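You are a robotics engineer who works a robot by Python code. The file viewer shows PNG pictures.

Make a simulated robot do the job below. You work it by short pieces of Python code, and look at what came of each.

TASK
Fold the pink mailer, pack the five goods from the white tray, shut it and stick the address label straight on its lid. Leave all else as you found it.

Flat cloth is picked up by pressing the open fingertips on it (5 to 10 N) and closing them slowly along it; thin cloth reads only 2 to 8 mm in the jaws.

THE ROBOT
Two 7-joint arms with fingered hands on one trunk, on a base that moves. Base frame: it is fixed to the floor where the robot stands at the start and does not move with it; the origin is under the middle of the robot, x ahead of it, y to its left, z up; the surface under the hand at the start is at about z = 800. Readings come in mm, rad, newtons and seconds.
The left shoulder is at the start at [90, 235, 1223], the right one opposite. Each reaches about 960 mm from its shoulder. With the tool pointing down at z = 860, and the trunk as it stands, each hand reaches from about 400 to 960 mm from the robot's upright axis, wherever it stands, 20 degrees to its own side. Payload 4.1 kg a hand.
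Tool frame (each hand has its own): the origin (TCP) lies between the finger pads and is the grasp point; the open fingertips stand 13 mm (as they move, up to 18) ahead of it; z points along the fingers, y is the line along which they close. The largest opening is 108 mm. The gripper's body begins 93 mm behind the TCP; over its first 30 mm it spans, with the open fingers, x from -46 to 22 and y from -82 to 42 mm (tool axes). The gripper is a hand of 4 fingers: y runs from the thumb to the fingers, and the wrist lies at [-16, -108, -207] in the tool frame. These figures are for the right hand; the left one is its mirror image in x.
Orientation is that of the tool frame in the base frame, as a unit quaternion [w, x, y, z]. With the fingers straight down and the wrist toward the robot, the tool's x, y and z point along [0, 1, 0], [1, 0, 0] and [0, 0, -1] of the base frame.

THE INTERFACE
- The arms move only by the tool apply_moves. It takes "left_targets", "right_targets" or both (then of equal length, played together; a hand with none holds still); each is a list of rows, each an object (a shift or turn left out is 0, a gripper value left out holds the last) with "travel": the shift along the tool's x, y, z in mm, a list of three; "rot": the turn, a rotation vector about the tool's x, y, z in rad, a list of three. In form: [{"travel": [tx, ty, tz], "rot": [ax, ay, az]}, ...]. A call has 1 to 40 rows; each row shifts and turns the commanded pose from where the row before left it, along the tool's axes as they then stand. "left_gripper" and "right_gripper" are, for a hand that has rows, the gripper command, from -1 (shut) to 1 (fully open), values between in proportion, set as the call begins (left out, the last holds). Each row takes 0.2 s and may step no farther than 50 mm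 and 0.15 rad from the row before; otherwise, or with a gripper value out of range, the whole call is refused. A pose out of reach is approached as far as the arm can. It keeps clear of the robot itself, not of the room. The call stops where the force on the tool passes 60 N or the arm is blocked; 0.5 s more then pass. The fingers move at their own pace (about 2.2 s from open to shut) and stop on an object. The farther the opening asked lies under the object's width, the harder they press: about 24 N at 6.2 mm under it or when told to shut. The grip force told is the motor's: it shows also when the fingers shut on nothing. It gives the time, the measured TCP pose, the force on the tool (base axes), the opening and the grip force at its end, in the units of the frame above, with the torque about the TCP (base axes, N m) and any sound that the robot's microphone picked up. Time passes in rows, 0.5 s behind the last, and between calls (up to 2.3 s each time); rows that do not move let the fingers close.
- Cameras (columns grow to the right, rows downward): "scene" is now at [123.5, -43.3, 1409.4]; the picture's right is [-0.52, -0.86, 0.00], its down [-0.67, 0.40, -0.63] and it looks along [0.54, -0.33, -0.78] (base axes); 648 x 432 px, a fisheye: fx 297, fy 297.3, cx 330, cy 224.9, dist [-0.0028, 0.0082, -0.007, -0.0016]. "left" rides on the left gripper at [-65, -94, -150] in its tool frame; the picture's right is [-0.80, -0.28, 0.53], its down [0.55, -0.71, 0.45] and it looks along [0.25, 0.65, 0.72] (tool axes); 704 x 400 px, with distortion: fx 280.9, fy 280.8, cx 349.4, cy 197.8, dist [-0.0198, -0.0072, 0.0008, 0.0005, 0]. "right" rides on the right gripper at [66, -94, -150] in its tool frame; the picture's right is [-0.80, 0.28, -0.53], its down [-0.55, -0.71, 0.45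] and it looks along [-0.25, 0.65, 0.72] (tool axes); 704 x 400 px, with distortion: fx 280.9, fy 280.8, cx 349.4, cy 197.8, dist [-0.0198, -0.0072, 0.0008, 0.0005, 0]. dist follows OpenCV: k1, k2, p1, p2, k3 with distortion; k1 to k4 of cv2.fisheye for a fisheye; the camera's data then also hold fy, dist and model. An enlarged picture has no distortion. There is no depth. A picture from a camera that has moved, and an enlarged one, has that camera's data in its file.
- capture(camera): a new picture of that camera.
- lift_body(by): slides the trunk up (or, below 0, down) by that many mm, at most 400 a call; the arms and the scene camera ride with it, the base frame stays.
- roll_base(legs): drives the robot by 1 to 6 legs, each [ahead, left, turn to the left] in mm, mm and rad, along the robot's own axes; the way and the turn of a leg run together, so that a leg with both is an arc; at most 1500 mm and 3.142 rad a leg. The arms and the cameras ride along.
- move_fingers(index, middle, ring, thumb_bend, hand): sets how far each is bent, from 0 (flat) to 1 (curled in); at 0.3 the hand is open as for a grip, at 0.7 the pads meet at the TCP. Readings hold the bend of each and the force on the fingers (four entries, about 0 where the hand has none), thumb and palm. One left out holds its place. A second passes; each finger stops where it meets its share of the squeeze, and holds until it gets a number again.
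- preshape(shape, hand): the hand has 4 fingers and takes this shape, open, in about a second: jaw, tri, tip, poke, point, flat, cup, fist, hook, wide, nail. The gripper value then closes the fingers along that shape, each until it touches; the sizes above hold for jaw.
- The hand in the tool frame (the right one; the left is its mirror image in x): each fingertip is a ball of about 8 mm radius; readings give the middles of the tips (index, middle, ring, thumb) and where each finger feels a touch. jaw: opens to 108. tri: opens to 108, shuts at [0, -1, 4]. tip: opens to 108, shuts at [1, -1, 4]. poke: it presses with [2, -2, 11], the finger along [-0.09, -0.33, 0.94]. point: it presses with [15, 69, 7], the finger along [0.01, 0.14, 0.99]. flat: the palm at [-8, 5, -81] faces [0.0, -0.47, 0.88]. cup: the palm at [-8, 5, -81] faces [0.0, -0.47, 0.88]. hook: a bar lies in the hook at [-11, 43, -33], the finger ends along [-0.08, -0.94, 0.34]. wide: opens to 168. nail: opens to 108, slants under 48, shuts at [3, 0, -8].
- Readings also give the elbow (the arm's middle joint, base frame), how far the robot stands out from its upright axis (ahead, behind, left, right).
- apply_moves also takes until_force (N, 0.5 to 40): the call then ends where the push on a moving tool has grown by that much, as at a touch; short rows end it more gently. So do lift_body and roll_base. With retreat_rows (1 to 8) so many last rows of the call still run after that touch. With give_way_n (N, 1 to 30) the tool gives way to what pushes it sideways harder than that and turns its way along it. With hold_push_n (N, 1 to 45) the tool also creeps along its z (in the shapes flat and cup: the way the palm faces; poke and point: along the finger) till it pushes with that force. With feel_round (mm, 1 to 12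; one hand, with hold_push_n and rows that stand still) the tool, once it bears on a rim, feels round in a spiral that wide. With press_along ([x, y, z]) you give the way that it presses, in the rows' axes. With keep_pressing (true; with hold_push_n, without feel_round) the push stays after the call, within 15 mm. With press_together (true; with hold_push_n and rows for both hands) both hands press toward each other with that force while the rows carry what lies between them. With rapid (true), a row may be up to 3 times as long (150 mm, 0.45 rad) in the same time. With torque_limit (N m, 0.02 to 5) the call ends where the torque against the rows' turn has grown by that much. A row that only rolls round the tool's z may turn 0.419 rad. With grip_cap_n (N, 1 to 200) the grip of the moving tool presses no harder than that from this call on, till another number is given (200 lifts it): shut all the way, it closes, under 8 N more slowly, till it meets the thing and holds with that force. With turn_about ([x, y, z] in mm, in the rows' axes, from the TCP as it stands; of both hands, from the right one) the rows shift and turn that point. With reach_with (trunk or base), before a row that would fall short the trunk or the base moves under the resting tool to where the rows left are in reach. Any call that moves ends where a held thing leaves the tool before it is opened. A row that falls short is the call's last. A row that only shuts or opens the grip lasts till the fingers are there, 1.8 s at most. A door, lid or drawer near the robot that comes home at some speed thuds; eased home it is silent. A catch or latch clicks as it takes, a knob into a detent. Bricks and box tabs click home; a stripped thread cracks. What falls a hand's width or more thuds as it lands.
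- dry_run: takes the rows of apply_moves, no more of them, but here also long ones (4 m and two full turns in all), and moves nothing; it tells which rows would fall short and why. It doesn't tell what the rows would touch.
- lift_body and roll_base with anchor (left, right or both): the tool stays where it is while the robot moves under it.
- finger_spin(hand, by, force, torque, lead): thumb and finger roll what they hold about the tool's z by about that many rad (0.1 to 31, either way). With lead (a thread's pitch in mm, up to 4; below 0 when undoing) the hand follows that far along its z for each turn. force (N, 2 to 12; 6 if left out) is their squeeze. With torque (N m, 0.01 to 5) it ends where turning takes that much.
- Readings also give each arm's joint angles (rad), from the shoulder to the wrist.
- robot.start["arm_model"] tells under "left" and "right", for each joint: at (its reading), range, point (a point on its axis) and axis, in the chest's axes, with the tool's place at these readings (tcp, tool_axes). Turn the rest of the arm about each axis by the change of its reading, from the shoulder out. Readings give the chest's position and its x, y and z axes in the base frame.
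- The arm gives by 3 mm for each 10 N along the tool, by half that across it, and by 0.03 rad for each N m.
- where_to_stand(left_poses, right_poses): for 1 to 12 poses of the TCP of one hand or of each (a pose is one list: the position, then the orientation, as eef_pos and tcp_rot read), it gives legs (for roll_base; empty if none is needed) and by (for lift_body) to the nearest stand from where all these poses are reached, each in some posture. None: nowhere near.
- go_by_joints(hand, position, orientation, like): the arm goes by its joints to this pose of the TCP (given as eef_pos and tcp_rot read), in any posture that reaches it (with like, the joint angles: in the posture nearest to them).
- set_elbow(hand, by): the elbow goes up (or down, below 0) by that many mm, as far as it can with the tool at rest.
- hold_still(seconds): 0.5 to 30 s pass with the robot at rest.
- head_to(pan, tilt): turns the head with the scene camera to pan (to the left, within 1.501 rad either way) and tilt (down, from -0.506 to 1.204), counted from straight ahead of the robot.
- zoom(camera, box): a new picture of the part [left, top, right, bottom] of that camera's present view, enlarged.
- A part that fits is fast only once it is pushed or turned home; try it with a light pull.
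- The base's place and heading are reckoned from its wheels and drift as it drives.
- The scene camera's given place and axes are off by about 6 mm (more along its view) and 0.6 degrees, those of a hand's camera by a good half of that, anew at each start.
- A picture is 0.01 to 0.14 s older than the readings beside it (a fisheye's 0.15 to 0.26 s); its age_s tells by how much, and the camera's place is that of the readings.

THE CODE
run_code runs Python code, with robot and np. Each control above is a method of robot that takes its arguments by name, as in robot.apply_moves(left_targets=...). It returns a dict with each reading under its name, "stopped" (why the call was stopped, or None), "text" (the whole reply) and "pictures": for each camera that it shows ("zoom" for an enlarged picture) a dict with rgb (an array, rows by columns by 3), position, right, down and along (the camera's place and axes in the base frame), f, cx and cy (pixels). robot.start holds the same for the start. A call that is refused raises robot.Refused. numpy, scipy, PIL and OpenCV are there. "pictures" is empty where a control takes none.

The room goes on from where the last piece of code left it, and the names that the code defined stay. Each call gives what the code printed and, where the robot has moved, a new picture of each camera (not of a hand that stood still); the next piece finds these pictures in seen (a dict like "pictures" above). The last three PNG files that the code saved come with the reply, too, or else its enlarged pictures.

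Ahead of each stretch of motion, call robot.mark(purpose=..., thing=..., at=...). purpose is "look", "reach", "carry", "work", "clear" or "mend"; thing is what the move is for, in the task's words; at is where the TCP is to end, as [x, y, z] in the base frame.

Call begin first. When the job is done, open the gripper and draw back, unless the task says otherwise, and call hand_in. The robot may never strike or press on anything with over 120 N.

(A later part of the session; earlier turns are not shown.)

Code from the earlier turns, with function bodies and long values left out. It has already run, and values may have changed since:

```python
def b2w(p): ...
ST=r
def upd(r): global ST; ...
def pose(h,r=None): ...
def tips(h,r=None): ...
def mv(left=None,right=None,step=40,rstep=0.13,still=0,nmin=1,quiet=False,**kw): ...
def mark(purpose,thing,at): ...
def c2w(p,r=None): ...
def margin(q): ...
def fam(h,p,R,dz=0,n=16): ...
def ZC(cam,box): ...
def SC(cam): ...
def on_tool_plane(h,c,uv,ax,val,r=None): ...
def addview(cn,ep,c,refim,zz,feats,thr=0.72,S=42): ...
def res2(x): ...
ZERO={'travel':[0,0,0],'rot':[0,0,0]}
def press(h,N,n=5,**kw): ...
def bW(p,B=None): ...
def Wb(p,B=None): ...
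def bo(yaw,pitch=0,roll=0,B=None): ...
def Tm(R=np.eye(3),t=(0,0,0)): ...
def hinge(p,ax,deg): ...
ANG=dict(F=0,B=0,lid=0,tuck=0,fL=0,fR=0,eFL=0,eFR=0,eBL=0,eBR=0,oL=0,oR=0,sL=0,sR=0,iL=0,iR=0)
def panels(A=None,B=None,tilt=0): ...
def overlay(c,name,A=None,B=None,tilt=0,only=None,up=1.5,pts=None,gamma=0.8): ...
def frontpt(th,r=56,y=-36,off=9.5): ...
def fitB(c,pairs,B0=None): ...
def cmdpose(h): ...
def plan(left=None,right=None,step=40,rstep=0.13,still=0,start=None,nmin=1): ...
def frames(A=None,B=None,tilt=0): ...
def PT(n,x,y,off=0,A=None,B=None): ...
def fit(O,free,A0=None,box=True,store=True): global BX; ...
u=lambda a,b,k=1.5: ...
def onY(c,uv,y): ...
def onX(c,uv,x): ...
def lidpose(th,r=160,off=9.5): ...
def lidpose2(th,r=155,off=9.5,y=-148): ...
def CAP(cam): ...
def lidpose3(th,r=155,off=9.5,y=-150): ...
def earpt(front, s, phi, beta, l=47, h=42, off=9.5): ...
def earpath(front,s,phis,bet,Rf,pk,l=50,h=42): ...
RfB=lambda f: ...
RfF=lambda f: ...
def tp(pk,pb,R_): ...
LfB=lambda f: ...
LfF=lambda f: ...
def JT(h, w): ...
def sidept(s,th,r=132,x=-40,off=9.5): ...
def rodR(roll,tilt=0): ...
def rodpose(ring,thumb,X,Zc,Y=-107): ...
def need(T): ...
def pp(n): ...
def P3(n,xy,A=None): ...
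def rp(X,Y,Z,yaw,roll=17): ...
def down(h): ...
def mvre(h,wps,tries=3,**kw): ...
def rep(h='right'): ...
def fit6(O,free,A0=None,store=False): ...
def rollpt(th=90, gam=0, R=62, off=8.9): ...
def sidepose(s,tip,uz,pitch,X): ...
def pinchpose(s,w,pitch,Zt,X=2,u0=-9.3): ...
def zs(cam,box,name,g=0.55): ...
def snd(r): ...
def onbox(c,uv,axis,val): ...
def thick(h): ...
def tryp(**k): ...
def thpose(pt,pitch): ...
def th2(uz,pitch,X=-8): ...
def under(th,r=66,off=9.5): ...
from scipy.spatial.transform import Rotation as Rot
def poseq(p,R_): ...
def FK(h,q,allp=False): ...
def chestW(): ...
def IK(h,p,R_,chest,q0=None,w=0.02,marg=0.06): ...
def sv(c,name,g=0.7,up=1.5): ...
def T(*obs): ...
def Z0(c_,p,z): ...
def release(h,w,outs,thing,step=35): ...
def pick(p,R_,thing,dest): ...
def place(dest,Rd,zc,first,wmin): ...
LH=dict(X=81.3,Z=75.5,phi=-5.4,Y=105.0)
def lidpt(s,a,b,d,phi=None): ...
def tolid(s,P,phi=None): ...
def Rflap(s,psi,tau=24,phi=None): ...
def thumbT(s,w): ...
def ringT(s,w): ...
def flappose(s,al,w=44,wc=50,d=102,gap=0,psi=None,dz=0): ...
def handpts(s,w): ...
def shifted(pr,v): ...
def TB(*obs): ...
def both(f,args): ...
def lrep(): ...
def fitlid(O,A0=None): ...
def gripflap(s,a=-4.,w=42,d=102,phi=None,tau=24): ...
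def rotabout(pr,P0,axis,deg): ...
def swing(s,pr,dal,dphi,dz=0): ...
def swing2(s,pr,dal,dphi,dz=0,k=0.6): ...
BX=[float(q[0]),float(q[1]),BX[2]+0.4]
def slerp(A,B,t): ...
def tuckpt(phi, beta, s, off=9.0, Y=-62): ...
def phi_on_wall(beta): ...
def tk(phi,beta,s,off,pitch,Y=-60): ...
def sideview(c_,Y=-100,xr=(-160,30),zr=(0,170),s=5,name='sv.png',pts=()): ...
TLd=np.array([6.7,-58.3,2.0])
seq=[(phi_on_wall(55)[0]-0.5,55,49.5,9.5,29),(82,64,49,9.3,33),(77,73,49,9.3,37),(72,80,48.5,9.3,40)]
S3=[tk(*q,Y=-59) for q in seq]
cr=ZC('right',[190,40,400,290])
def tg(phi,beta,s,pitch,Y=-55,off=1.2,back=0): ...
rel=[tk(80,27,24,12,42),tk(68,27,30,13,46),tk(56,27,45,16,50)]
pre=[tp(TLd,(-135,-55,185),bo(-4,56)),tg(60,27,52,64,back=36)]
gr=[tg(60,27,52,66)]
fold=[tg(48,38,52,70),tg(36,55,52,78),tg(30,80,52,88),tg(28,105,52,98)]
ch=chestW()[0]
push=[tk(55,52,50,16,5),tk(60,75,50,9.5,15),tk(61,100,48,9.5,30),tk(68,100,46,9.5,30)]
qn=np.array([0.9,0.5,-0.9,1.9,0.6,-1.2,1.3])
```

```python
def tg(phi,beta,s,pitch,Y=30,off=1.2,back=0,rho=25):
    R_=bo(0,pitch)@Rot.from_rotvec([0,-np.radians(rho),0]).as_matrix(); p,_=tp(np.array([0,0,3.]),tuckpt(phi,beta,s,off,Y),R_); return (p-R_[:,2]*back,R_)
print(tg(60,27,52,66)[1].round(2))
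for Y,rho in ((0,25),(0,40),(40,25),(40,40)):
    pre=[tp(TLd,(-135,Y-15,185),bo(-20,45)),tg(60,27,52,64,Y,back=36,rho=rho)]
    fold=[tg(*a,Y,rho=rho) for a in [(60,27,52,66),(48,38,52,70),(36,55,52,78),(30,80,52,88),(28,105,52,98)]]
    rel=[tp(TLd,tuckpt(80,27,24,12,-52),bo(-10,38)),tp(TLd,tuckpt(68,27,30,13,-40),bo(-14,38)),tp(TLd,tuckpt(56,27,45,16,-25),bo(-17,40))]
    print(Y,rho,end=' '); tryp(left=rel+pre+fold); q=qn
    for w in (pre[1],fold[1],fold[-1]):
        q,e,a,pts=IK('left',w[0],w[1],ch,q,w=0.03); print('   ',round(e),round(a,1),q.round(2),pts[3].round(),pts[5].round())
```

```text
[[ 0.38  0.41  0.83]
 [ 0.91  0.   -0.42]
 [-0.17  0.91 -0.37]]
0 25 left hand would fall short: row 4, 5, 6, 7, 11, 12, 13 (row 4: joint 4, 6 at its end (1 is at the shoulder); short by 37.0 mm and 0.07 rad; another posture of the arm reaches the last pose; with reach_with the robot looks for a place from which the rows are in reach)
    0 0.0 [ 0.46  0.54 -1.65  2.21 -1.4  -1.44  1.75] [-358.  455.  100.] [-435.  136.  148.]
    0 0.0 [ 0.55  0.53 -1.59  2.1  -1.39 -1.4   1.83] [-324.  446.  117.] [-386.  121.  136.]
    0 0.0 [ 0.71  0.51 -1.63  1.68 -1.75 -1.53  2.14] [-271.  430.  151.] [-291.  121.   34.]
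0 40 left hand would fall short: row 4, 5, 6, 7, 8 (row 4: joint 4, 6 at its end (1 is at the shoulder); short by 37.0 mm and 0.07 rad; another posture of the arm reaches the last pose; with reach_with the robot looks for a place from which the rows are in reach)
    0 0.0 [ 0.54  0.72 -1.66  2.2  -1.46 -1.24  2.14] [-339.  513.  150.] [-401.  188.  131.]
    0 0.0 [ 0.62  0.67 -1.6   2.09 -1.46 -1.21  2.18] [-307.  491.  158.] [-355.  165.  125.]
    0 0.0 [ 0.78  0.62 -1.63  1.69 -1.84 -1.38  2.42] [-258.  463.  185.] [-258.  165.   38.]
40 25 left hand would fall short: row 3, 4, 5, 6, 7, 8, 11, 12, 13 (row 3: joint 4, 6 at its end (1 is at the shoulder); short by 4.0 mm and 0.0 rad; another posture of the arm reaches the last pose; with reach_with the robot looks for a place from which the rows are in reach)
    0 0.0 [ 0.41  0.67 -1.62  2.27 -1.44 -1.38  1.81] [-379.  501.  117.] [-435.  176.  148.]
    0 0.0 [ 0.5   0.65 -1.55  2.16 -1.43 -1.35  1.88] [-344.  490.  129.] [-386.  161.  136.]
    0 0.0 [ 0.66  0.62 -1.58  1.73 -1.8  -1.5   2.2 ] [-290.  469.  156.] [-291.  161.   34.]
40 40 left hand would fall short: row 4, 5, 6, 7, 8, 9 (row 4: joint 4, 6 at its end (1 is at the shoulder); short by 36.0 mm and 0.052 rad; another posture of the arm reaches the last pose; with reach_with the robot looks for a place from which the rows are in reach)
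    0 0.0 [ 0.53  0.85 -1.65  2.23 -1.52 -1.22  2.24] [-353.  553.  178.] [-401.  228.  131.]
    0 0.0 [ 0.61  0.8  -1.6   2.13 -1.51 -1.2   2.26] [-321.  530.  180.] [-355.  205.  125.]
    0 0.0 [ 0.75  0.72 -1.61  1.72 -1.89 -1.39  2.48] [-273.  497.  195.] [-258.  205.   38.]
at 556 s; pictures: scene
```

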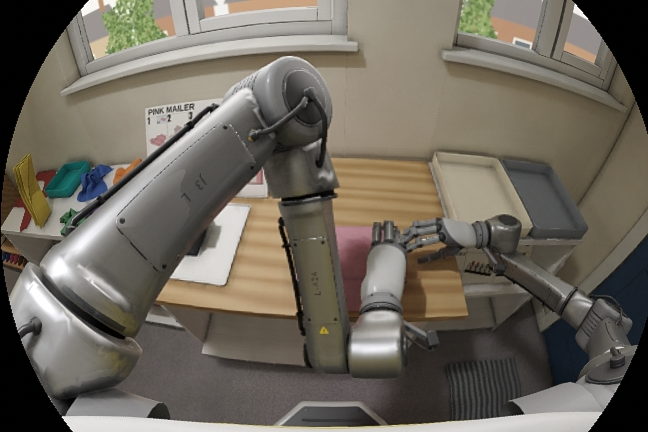

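```python
mark('mend',"front flap of the lid: room for the left arm",cmdpose('left')[0])
r=upd(robot.apply_moves(right_targets=[ZERO]*2,hold_push_n=10,keep_pressing=True,press_along=down('right')))
pL0=pose('left')[0]; pR0=pose('right')[0]
r=upd(robot.roll_base(legs=[[-125,0,0]],anchor='both')); print(r['stopped'],r['robot x, y, heading']); snd(r)
print(pose('left')[0]-pL0,pose('right')[0]-pR0); rep('left'); rep('right')
print(ST['left_joint angles'],b2w(np.array(ST['left_elbow'])),ST['right_joint angles'],[l for l in r['text'].split('\n') if 'press' in l])
cr=ZC('right',[190,40,400,290]); sideview(cr,pts=[Wb(tips('left')[3])])
```

```text
None [-216.7, -161.3, -0.276]
[-1.37 -0.29 -0.8 ] [-0.15 -0.56  1.2 ]
560.8 None F [-0.07  0.6   3.5 ] ff [0.1, 0.1, 0.0, 0.0, 2.4, 0.0] w 100.6 gf 0.0 sound None
  box tips [[-3.1, -86.1, 156.6], [1.8, -68.7, 157.1], [2.0, -49.1, 160.0], [-89.1, -57.5, 82.7]] 
  tool [[-9.1, 59.7, 3.7], [8.8, 61.9, 4.9], [28.2, 61.8, 1.0], [7.2, -56.0, 1.7]] [None, None, None, [3.3, -64.5, 9.6]]
560.8 None F [ 1.25 -0.37  9.7 ] ff [0.1, 10.5, 0.1, 0.0, 0.1, 0.1] w 60.5 gf 0.0 sound None
  box tips [[-2.6, -119.1, 83.8], [14.3, -120.6, 83.6], [34.0, -122.4, 87.6], [8.9, -173.9, 29.8]] 
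  tool [[8.1, 37.9, 4.7], [-8.8, 36.9, 4.0], [-28.5, 38.7, 0.2], [-4.2, -38.9, 3.1]] [None, [-6.8, 35.9, 12.8], None, None]
[1.88, 0.098, -2.349, 2.002, 0.319, -1.648, 2.798] [-273.52  169.89  489.6 ] [0.691, 0.761, -0.894, 0.937, -0.456, 1.311, 1.201] ['right_still pressing with: 10']
at 561 s; pictures: scene, sv.png
```

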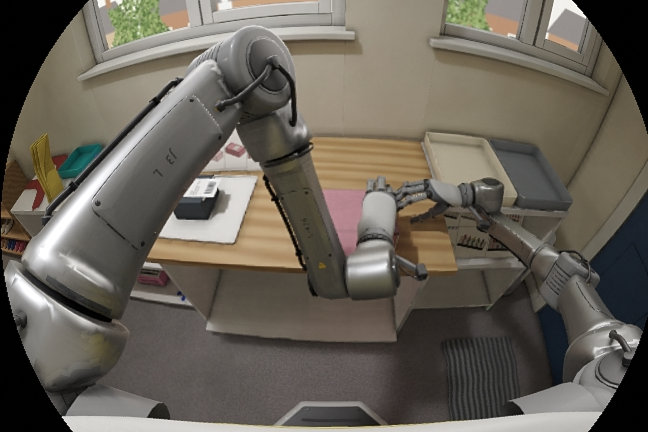

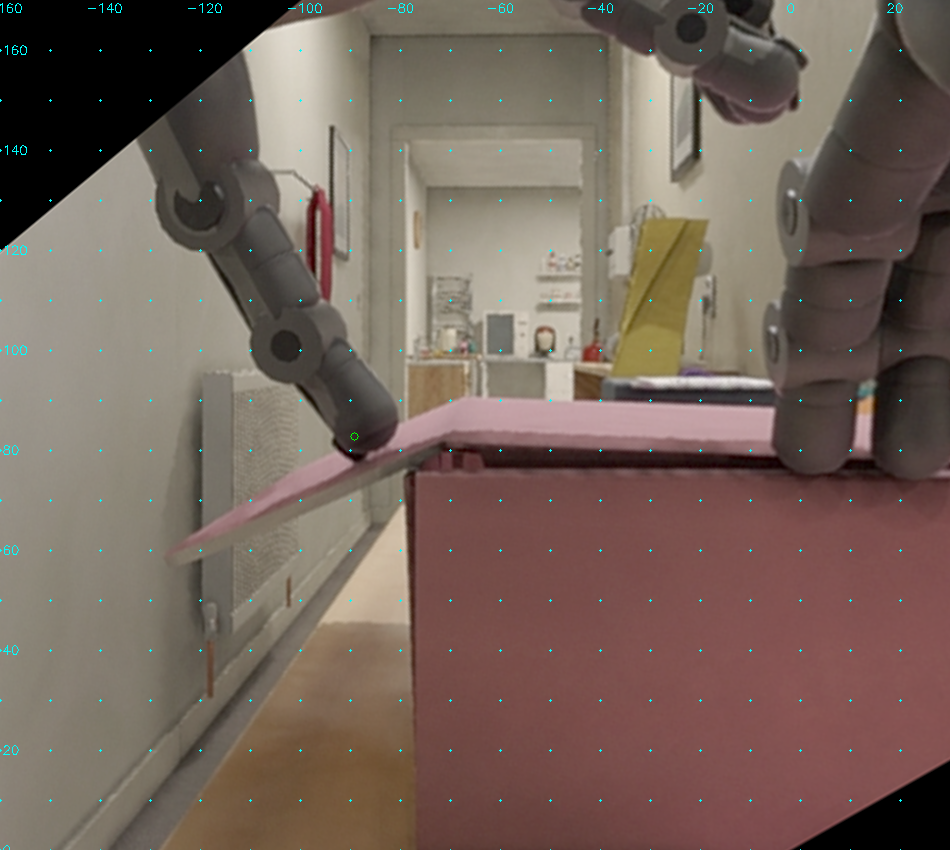

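```python
BX[0]-=2.3; ch=chestW()[0]; print(ch)
def paths(Y,rho):
    pre=[tp(TLd,(-135,Y-8,185),bo(-15,48)),tg(60,27,52,64,Y,back=36,rho=rho)]
    fold=[tg(*a,Y,rho=rho) for a in [(60,27,52,66),(48,38,52,70),(36,55,52,78),(30,80,52,88),(28,105,52,98)]]
    rel=[tp(TLd,tuckpt(80,27,24,12,-55+(Y+55)*0.1),bo(-9,40)),tp(TLd,tuckpt(68,27,30,13,-55+(Y+55)*0.3),bo(-11,42)),tp(TLd,tuckpt(56,27,45,16,-55+(Y+55)*0.6),bo(-13,45))]
    return rel,pre,fold
for Y,rho in ((-40,10),(-40,25),(0,15),(0,30)):
    rel,pre,fold=paths(Y,rho)
    print(Y,rho,end=' '); tryp(left=rel+pre+fold); q=qn
    for w in (pre[1],fold[-1]):
        q,e,a,pts=IK('left',w[0],w[1],ch,q,w=0.03); print('   ',round(e),round(a,1),q.round(2),pts[3].round(),pts[5].round())
```

```text
[-721.71   56.77  404.5 ]
-40 10 every row is in reach
    0 0.0 [ 0.71  0.32 -1.57  1.95 -1.09 -1.66  1.65] [-392.  360.  125.] [-459.   36.  158.]
    0 0.0 [ 0.9   0.28 -1.67  1.3  -1.42 -1.71  2.15] [-340.  328.  173.] [-313.   30.   31.]
-40 25 every row is in reach
    0 0.0 [ 0.63  0.49 -1.49  2.   -1.17 -1.32  1.88] [-414.  427.  129.] [-438.   96.  148.]
    0 0.0 [ 0.87  0.4  -1.59  1.35 -1.61 -1.47  2.37] [-345.  375.  179.] [-293.   81.   34.]
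0 15 every row is in reach
    0 0.0 [ 0.61  0.48 -1.49  2.05 -1.16 -1.47  1.72] [-423.  426.  122.] [-453.   96.  155.]
    0 0.0 [ 0.83  0.42 -1.57  1.39 -1.56 -1.58  2.23] [-356.  386.  169.] [-308.   87.   32.]
0 30 every row is in reach
    0 0.0 [ 0.58  0.65 -1.43  2.05 -1.24 -1.16  2.04] [-437.  486.  146.] [-428.  154.  143.]
    0 0.0 [ 0.83  0.53 -1.52  1.41 -1.72 -1.38  2.5 ] [-358.  423.  184.] [-284.  136.   35.]
at 564 s; pictures: scene
```

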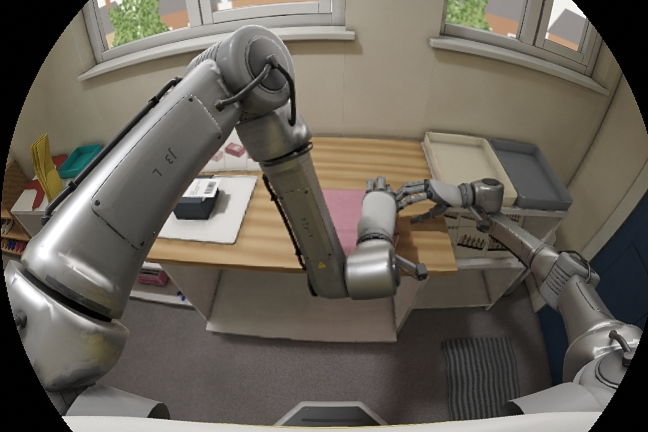

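```python
r=upd(robot.apply_moves(right_targets=[ZERO]*2,hold_push_n=20,keep_pressing=True,press_along=down('right')))
YG,RHO=-35,10
rel,pre,fold=paths(YG,RHO)
pre=[tp(TLd,(-148,-42,188),bo(-13,50)),tg(58,27,52,65,YG,back=42,rho=RHO)]
mark('reach',"front flap of the lid",pre[-1][0])
if tryp(left=rel+pre+fold):
    r=mv(left=rel+pre,step=20,left_gripper=46/54-1,quiet=True); snd(r); rep('left'); rep('right')
    print(ST['left_joint angles'],b2w(np.array(ST['left_elbow'])))
cr=ZC('right',[190,0,430,290]); sideview(cr,xr=(-170,50),zr=(40,240),s=4.4,pts=[Wb(t) for t in tips('left')])
```

```text
every row is in reach
571.4 None F [-0.18  0.26  0.4 ] ff [0.1, 0.0, 0.0, 0.0, 0.0, 0.1] w 46.3 gf 0.0 sound None
  box tips [[-123.4, -34.9, 200.1], [-119.9, -17.3, 199.9], [-119.6, 1.7, 199.1], [-147.7, -24.2, 144.2]] 
  tool [[-8.2, 29.9, 3.8], [9.7, 31.3, 4.0], [28.5, 30.7, 1.3], [2.7, -31.0, 3.4]] None
571.4 None F [ 0.52  1.81 20.2 ] ff [0.1, 19.3, 0.0, 0.0, 0.0, 0.0] w 60.5 gf 0.1 sound None
  box tips [[-2.1, -120.0, 83.7], [18.4, -120.4, 82.5], [36.5, -122.8, 86.3], [11.9, -173.7, 27.7]] 
  tool [[10.1, 38.6, 3.4], [-10.4, 37.5, 4.3], [-28.5, 38.7, 0.2], [-4.2, -38.9, 3.1]] [None, [-7.0, 37.1, 12.5], None, None]
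[0.611, 0.325, -1.478, 1.97, -1.176, -1.559, 1.588] [-420.49  366.81  103.  ]
at 571 s; pictures: scene, left, sv.png
```

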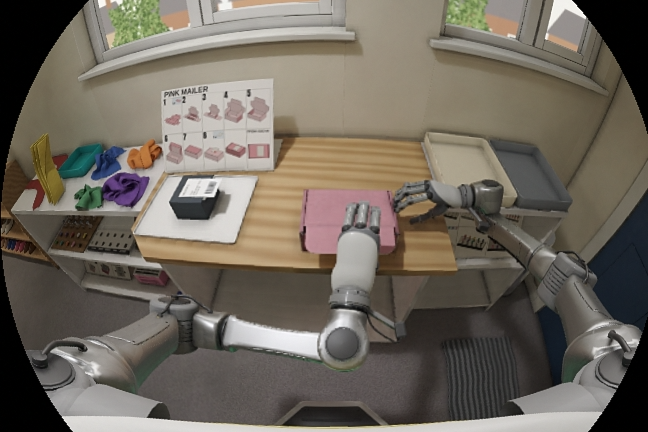

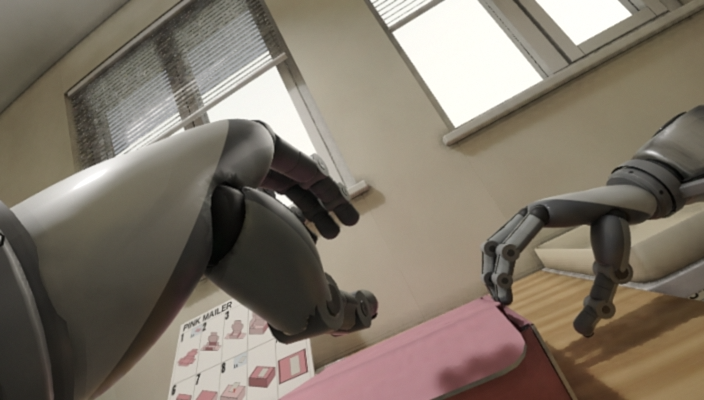

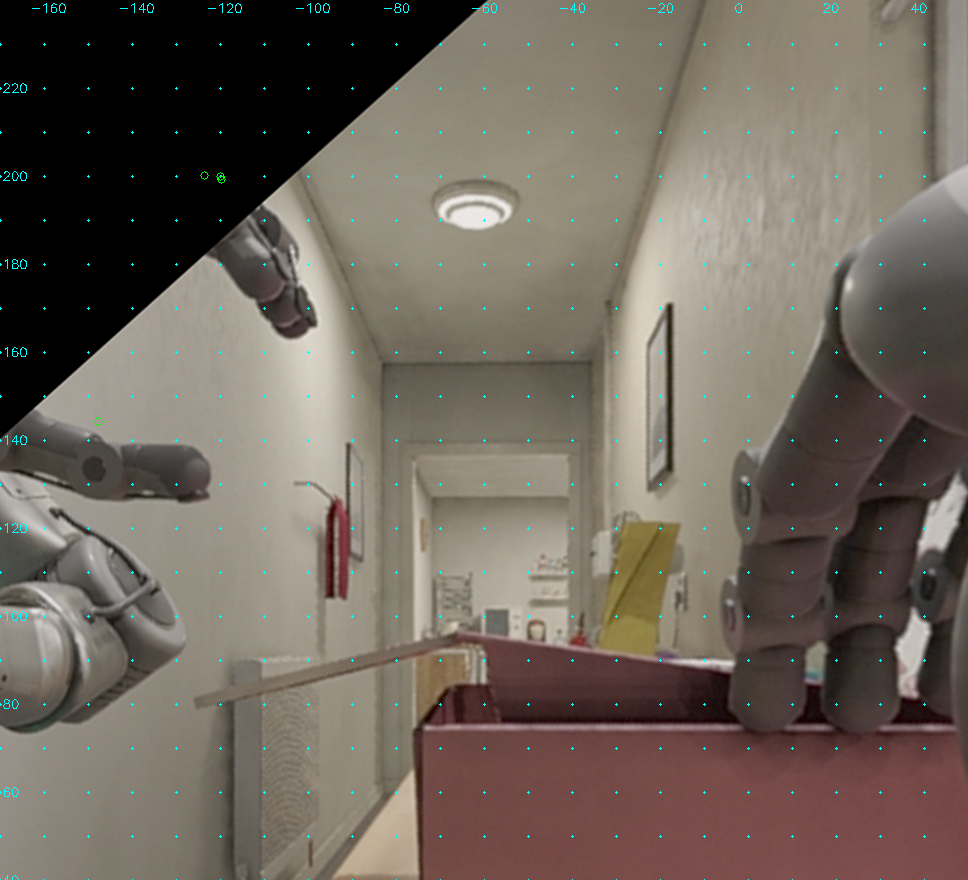

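```python
pre=[tg(82,22,52,72,YG,back=36,rho=RHO)]; pre[0]=(pre[0][0]+[0,0,22],pre[0][1])
pre+=[tg(82,22,52,80,YG,back=30,rho=RHO),tg(82,22,52,80,YG,rho=RHO)]
fold=[tg(*a,YG,rho=RHO) for a in [(65,27,52,78),(48,33,52,76),(36,50,52,80),(30,78,52,88),(28,105,52,99)]]
print([Wb(q[0]).round(1).tolist() for q in pre+fold])
mark('reach',"front flap of the lid",pre[-1][0])
if tryp(left=pre+fold):
    r=mv(left=pre,step=16,left_gripper=34/54-1,quiet=True); snd(r); rep('left')
cr=ZC('right',[150,40,400,290]); sideview(cr,xr=(-170,30),zr=(20,180),s=4.8,pts=[Wb(t) for t in tips('left')])
cl=ZC('left',[290,180,470,320]); sv(cl,'c.png')
```

```text
[[-153.8, -28.2, 117.3], [-149.3, -29.3, 89.1], [-120.2, -34.5, 83.9], [-109.4, -34.5, 135.2], [-85.3, -34.5, 180.4], [-63.9, -34.5, 195.6], [-49.4, -34.5, 183.6], [-34.1, -34.5, 165.8]]
every row is in reach
573.7 None F [ 0.26  0.18 -0.4 ] ff [0.1, 0.0, 0.1, 0.0, 0.0, 0.0] w 34.0 gf 0.0 sound None
  box tips [[-115.9, -45.4, 109.2], [-110.7, -27.8, 107.4], [-111.8, -10.2, 108.6], [-123.6, -35.3, 59.8]] 
  tool [[-8.3, 25.1, 3.5], [10.0, 24.3, 5.7], [27.1, 25.3, 1.3], [1.9, -24.8, 2.8]] None
at 574 s; pictures: scene, left, sv.png, c.png
```

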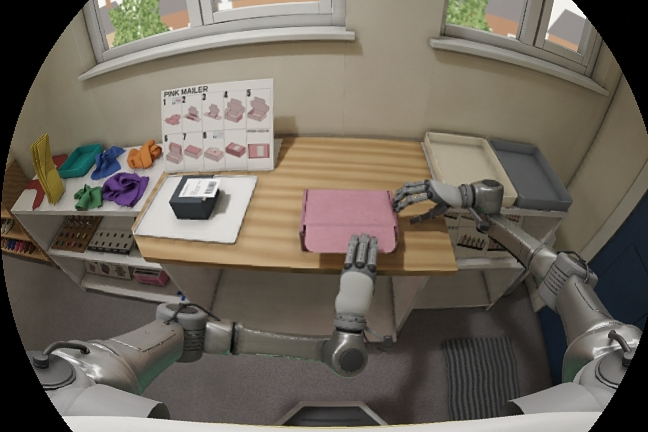

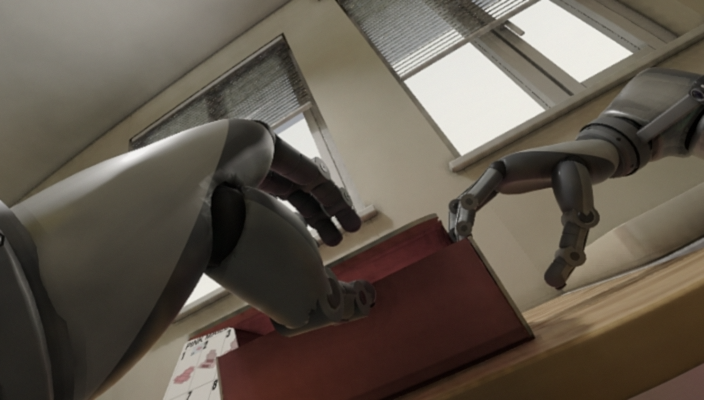

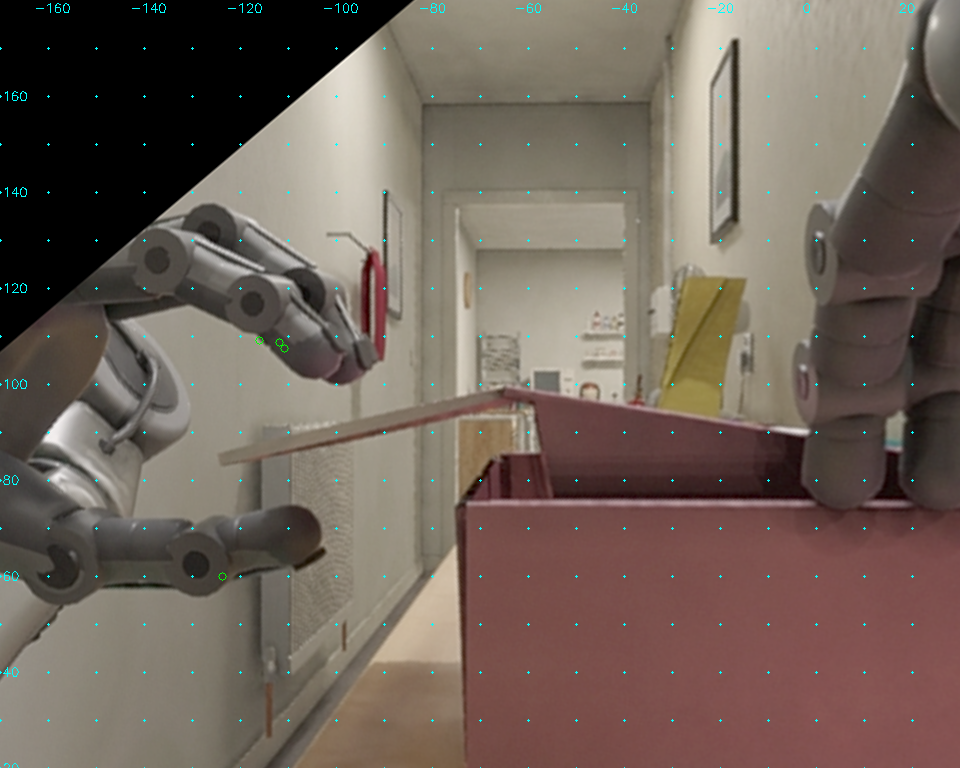

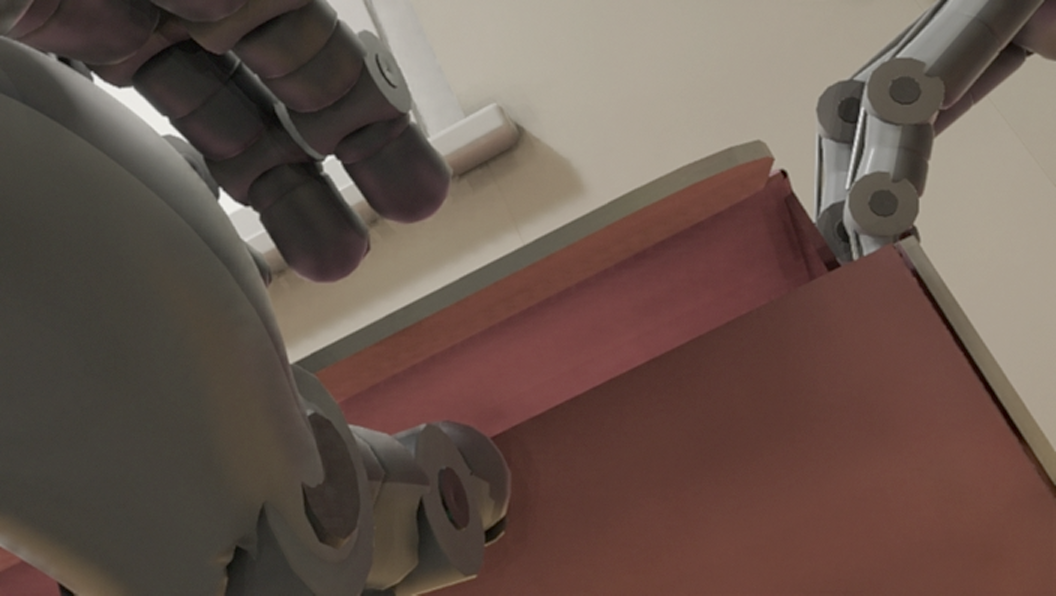

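```python
p,R_=cmdpose('left')
r=mv(left=[(p+[6.5,0,3],R_)],step=4,still=4,left_gripper=-1,grip_cap_n=16,quiet=True); snd(r); rep('left')
cr=ZC('right',[150,40,400,290]); sideview(cr,xr=(-170,30),zr=(20,180),s=4.8,pts=[Wb(t) for t in tips('left')])
cs=ZC('scene',[290,175,420,275]); sv(cs,'a.png')
```

```text
575.3 None F [-0.19 -0.06  0.7 ] ff [0.0, 0.7, 0.2, 0.0, 0.2, 0.0] w 5.9 gf 0.1 sound None
  box tips [[-110.4, -45.0, 98.5], [-108.0, -27.6, 96.2], [-107.9, -8.5, 94.8], [-114.4, -36.9, 74.5]] 
  tool [[-8.1, 9.9, 4.0], [9.5, 8.0, 3.5], [28.4, 6.6, 0.4], [-0.1, -14.4, 2.8]] [None, [9.8, 0.6, 7.5], None, None]
at 575 s; pictures: scene, left, sv.png, a.png
```

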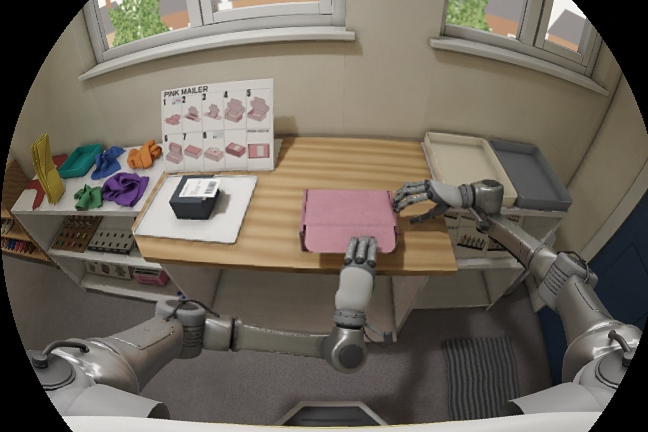

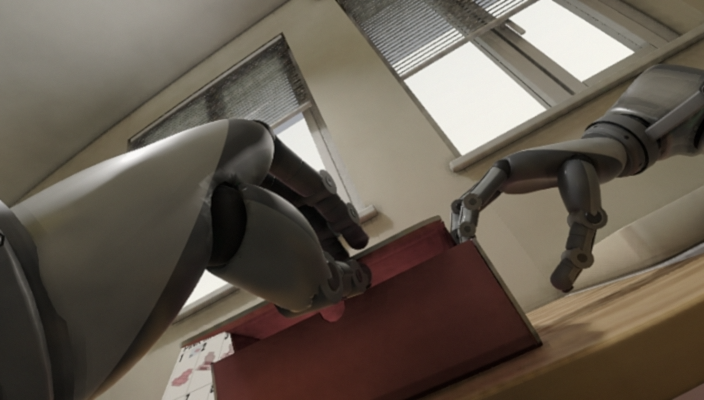

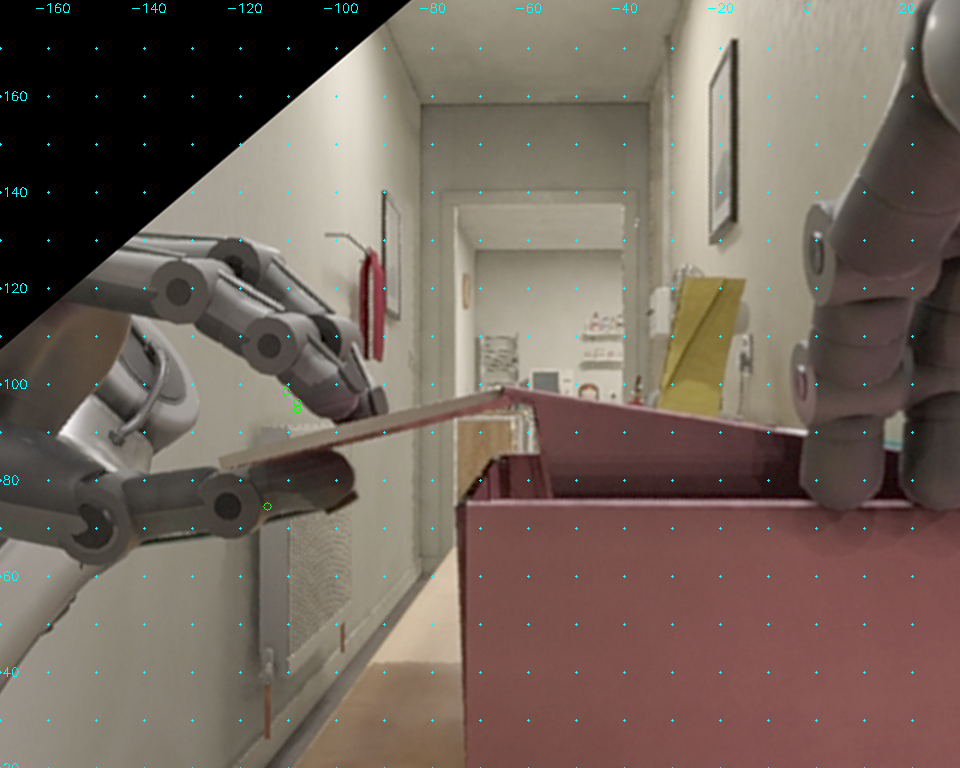

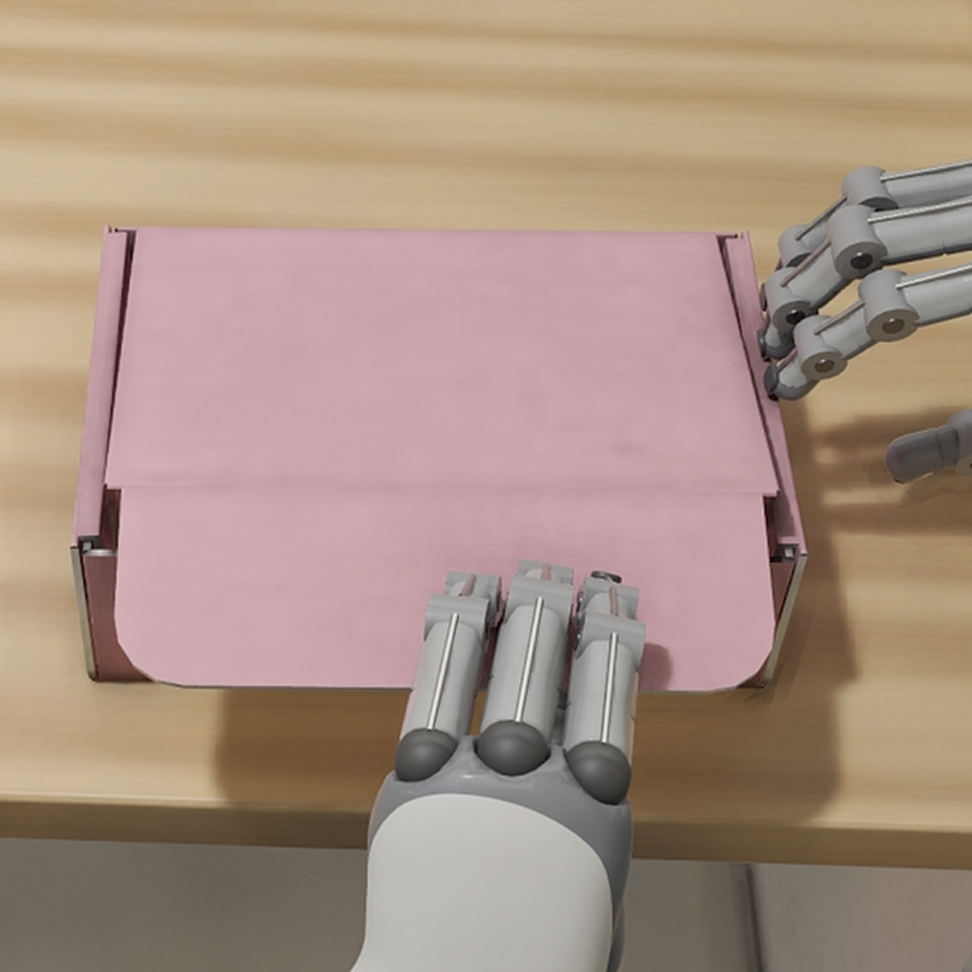

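```python
O=[(cs,'base',(-74.5,117),u(92,680)),(cs,'base',(-74.5,-117),u(766,686)),(cs,'oL',(-75,188.5),u(74,545)),(cs,'oR',(-75,-188.5),u(804,550)),
   (cs,'oL',(75,188.5),u(106,228)),(cs,'oR',(75,-188.5),u(747,233)),(cs,'lid',(291.5,106),u(106,485)),(cs,'lid',(291.5,-106),u(777,493)),
   (cs,'tuck',(358,84),u(180,685)),(cs,'tuck',(358,-84),u(722,692))]
ANG.update(B=90,F=86)
fit(O,['lid','tuck'],dict(lid=81,tuck=22)); LH['X']=74.5
r=upd(robot.apply_moves(left_targets=[ZERO],grip_cap_n=16)); rep('left')
T_=np.array([Wb(t) for t in tips('left')]); pin=(T_[3]+(T_[0]+T_[1])/2)/2; print(pin,P3('lid',(291.5,0)),P3('tuck',(358,0)))
```

```text
{'lid': 81.3, 'tuck': 26.6} box [-90.7  15.4  -0.6] res [0.6 1.1 2.6 1.7 2.5 2.4 0.2 1.3 3.5 0.8]
576.0 None F [0.12 0.66 2.  ] ff [5.9, 5.2, 2.1, 0.0, 11.6, 0.0] w 3.2 gf 16.3 sound None
  box tips [[-115.3, -44.2, 94.6], [-112.0, -26.5, 95.5], [-112.5, -7.7, 95.1], [-118.8, -36.6, 79.4]] 
  tool [[-8.1, 5.6, 3.9], [9.9, 7.1, 3.9], [28.4, 6.6, 0.4], [-0.7, -10.0, 1.8]] [[-7.5, -0.6, 5.1], [10.6, 2.3, 6.8], [28.8, 0.7, 2.5], [-0.5, -4.3, -2.4]]
[-116.23  -35.96   87.21] [-67.32  -0.    96.37] [-130.7    -0.     75.87]
at 576 s; pictures: scene
```

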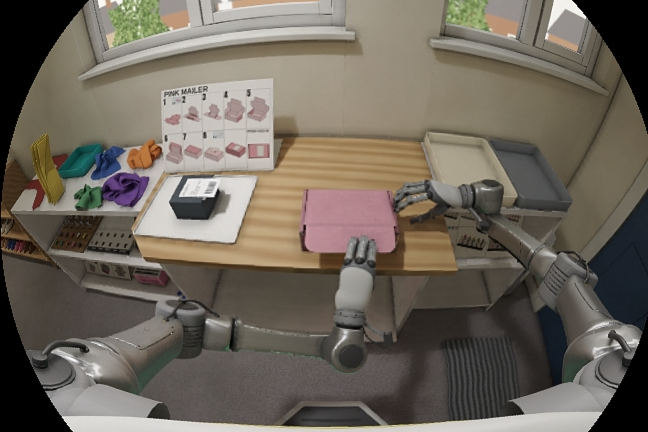

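```python
YG=-36
def tg2(phi,beta,pitch,s=51,rho=RHO):
    R_=bo(0,pitch)@Rot.from_rotvec([0,-np.radians(rho),0]).as_matrix(); return tp(np.array([0,-1.8,2.9]),tuckpt(phi,beta,s,1.2,YG),R_)
F1=[tg2(*a) for a in [(72,24,80),(60,28,78),(47,34,76),(36,47,78),(29,66,84)]]
F2=[tg2(*a) for a in [(26,85,94),(24,106,106)]]
mark('work',"front flap of the lid, crease",F2[-1][0])
if tryp(left=F1+F2):
    r=mv(left=F1,step=11,quiet=True); snd(r); rep('left'); rep('right')
cr=ZC('right',[190,0,470,290]); sideview(cr,xr=(-130,90),zr=(50,250),s=4.4,pts=[Wb(t) for t in tips('left')])
cs=ZC('scene',[280,155,430,285]); sv(cs,'a.png')
```

```text
every row is in reach
579.2 None F [-6.65 -0.76  7.  ] ff [8.4, 5.9, 4.1, 0.0, 12.8, 0.0] w 2.1 gf 15.7 sound None
  box tips [[-49.3, -43.4, 207.9], [-46.9, -26.4, 207.3], [-46.6, -7.7, 207.8], [-51.3, -35.5, 193.5]] 
  tool [[-7.9, 6.2, 3.6], [9.3, 5.8, 3.1], [27.7, 6.3, 0.0], [-0.2, -8.4, 1.7]] [[-7.6, 1.0, 4.2], [8.9, 1.4, 3.4], [27.1, 0.4, 0.2], [-0.2, -2.0, 1.5]]
579.2 None F [ 3.49  1.62 18.6 ] ff [0.0, 18.5, 0.1, 0.0, 0.0, 0.0] w 60.9 gf 0.1 sound None
  box tips [[-5.4, -118.3, 83.4], [14.3, -117.8, 82.5], [33.2, -120.8, 86.0], [9.0, -172.1, 27.6]] 
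  tool [[10.1, 38.6, 3.4], [-9.6, 38.2, 4.6], [-28.5, 38.7, 0.2], [-4.2, -38.9, 3.1]] [None, [-7.5, 36.3, 12.2], None, None]
at 579 s; pictures: scene, left, sv.png, a.png
```

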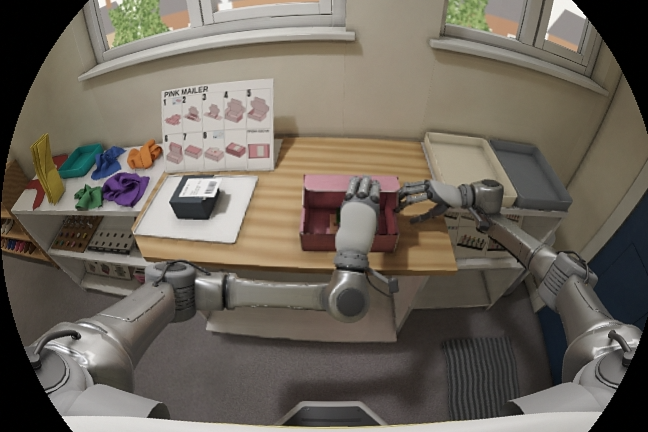

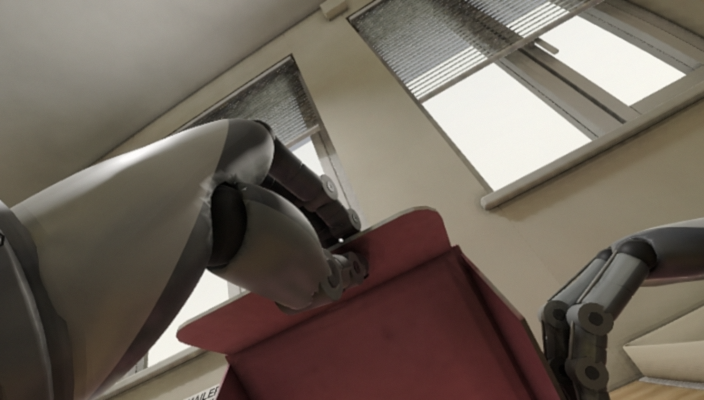

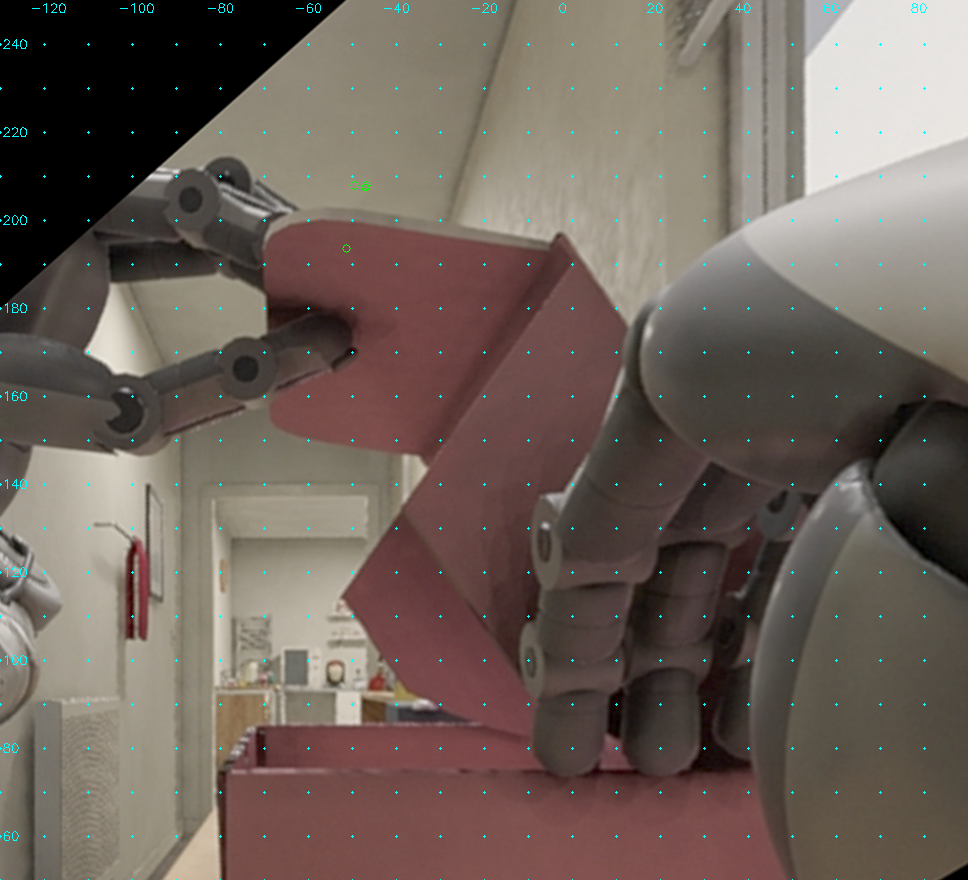

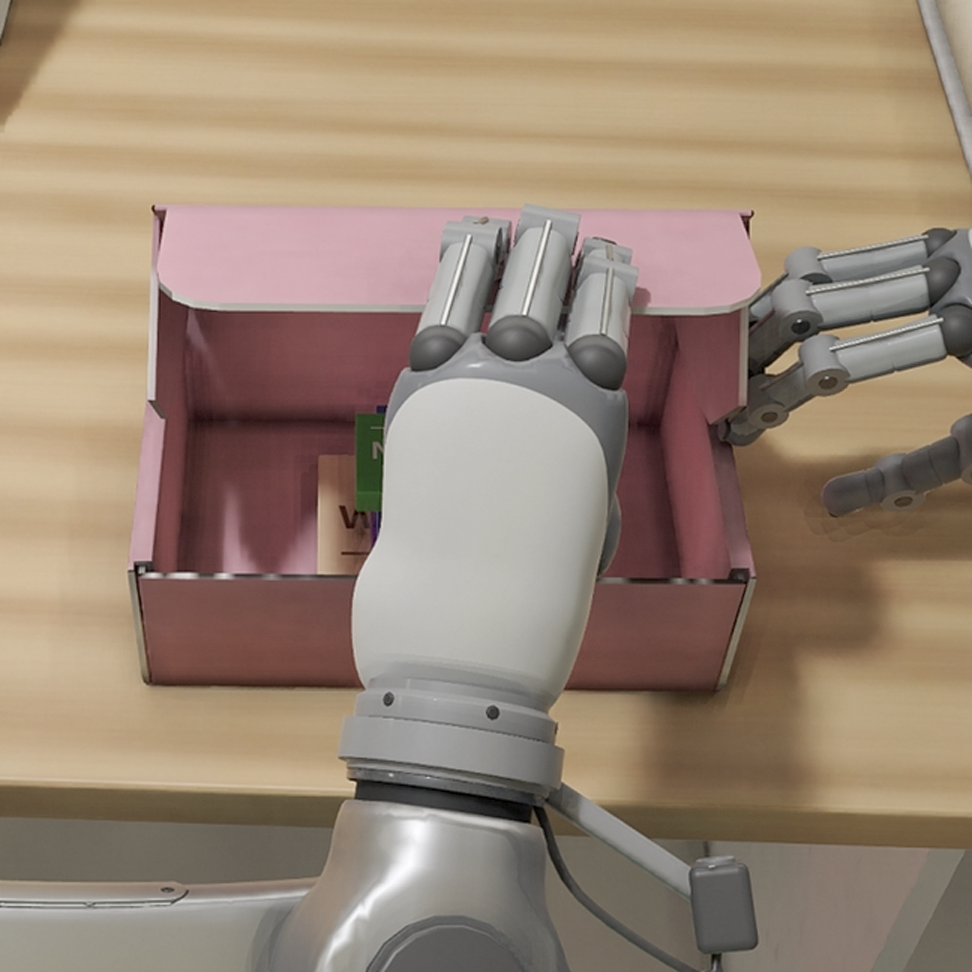

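```python
LH['X']=80.5
F2=[tg2(*a) for a in [(31,68,88),(29,86,98),(27,106,109)]]
print([ (q[0]+q[1]@np.array([16,-108,-207])).round().tolist() for q in F2],[ (q[0]+q[1]@np.array([-65,-94,-150])).round().tolist() for q in F2])
if tryp(left=F2):
    r=mv(left=F2,step=8,rstep=0.07,quiet=True); snd(r); rep('left'); rep('right')
cr=ZC('right',[190,0,470,290]); sideview(cr,xr=(-130,90),zr=(50,250),s=4.4,pts=[Wb(t) for t in tips('left')])
cs=ZC('scene',[280,155,430,285]); sv(cs,'a.png')
```

```text
[[-342.0, 34.0, 91.0], [-313.0, 34.0, 46.0], [-271.0, 33.0, 1.0]] [[-300.0, -56.0, 104.0], [-274.0, -56.0, 65.0], [-237.0, -57.0, 28.0]]
every row is in reach
581.9 stopped in row 7 (left hand): the arm was blocked (forearm on something outside); the commanded pose is now the measured one F [-0.69 -0.51  0.2 ] ff [6.2, 4.1, 3.1, 0.0, 12.8, 0.0] w 1.7 gf 16.1 sound None
  box tips [[-44.3, -45.0, 180.4], [-41.4, -25.7, 181.6], [-42.3, -9.4, 180.1], [-42.3, -36.4, 167.0]] 
  tool [[-8.9, 4.9, 4.1], [10.7, 5.4, 3.9], [26.5, 4.2, 0.0], [-0.6, -8.6, 1.5]] [[-9.2, 0.1, 2.8], [9.9, -0.8, 3.0], [27.0, 0.3, -0.9], [-1.4, -2.7, 3.3]]
581.9 stopped in row 7 (left hand): the arm was blocked (forearm on something outside); the commanded pose is now the measured one F [0.56 0.58 0.  ] ff [0.0, 0.0, 0.0, 0.0, 0.0, 0.0] w 61.1 gf 0.1 sound None
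  box tips [[-4.2, -119.1, 82.5], [15.1, -117.9, 83.8], [34.3, -121.4, 85.0], [10.3, -172.6, 26.5]] 
  tool [[10.1, 38.6, 3.4], [-9.2, 40.3, 3.5], [-28.5, 38.7, 0.2], [-4.2, -38.9, 3.1]] None
at 582 s; pictures: scene, left, sv.png, a.png
```

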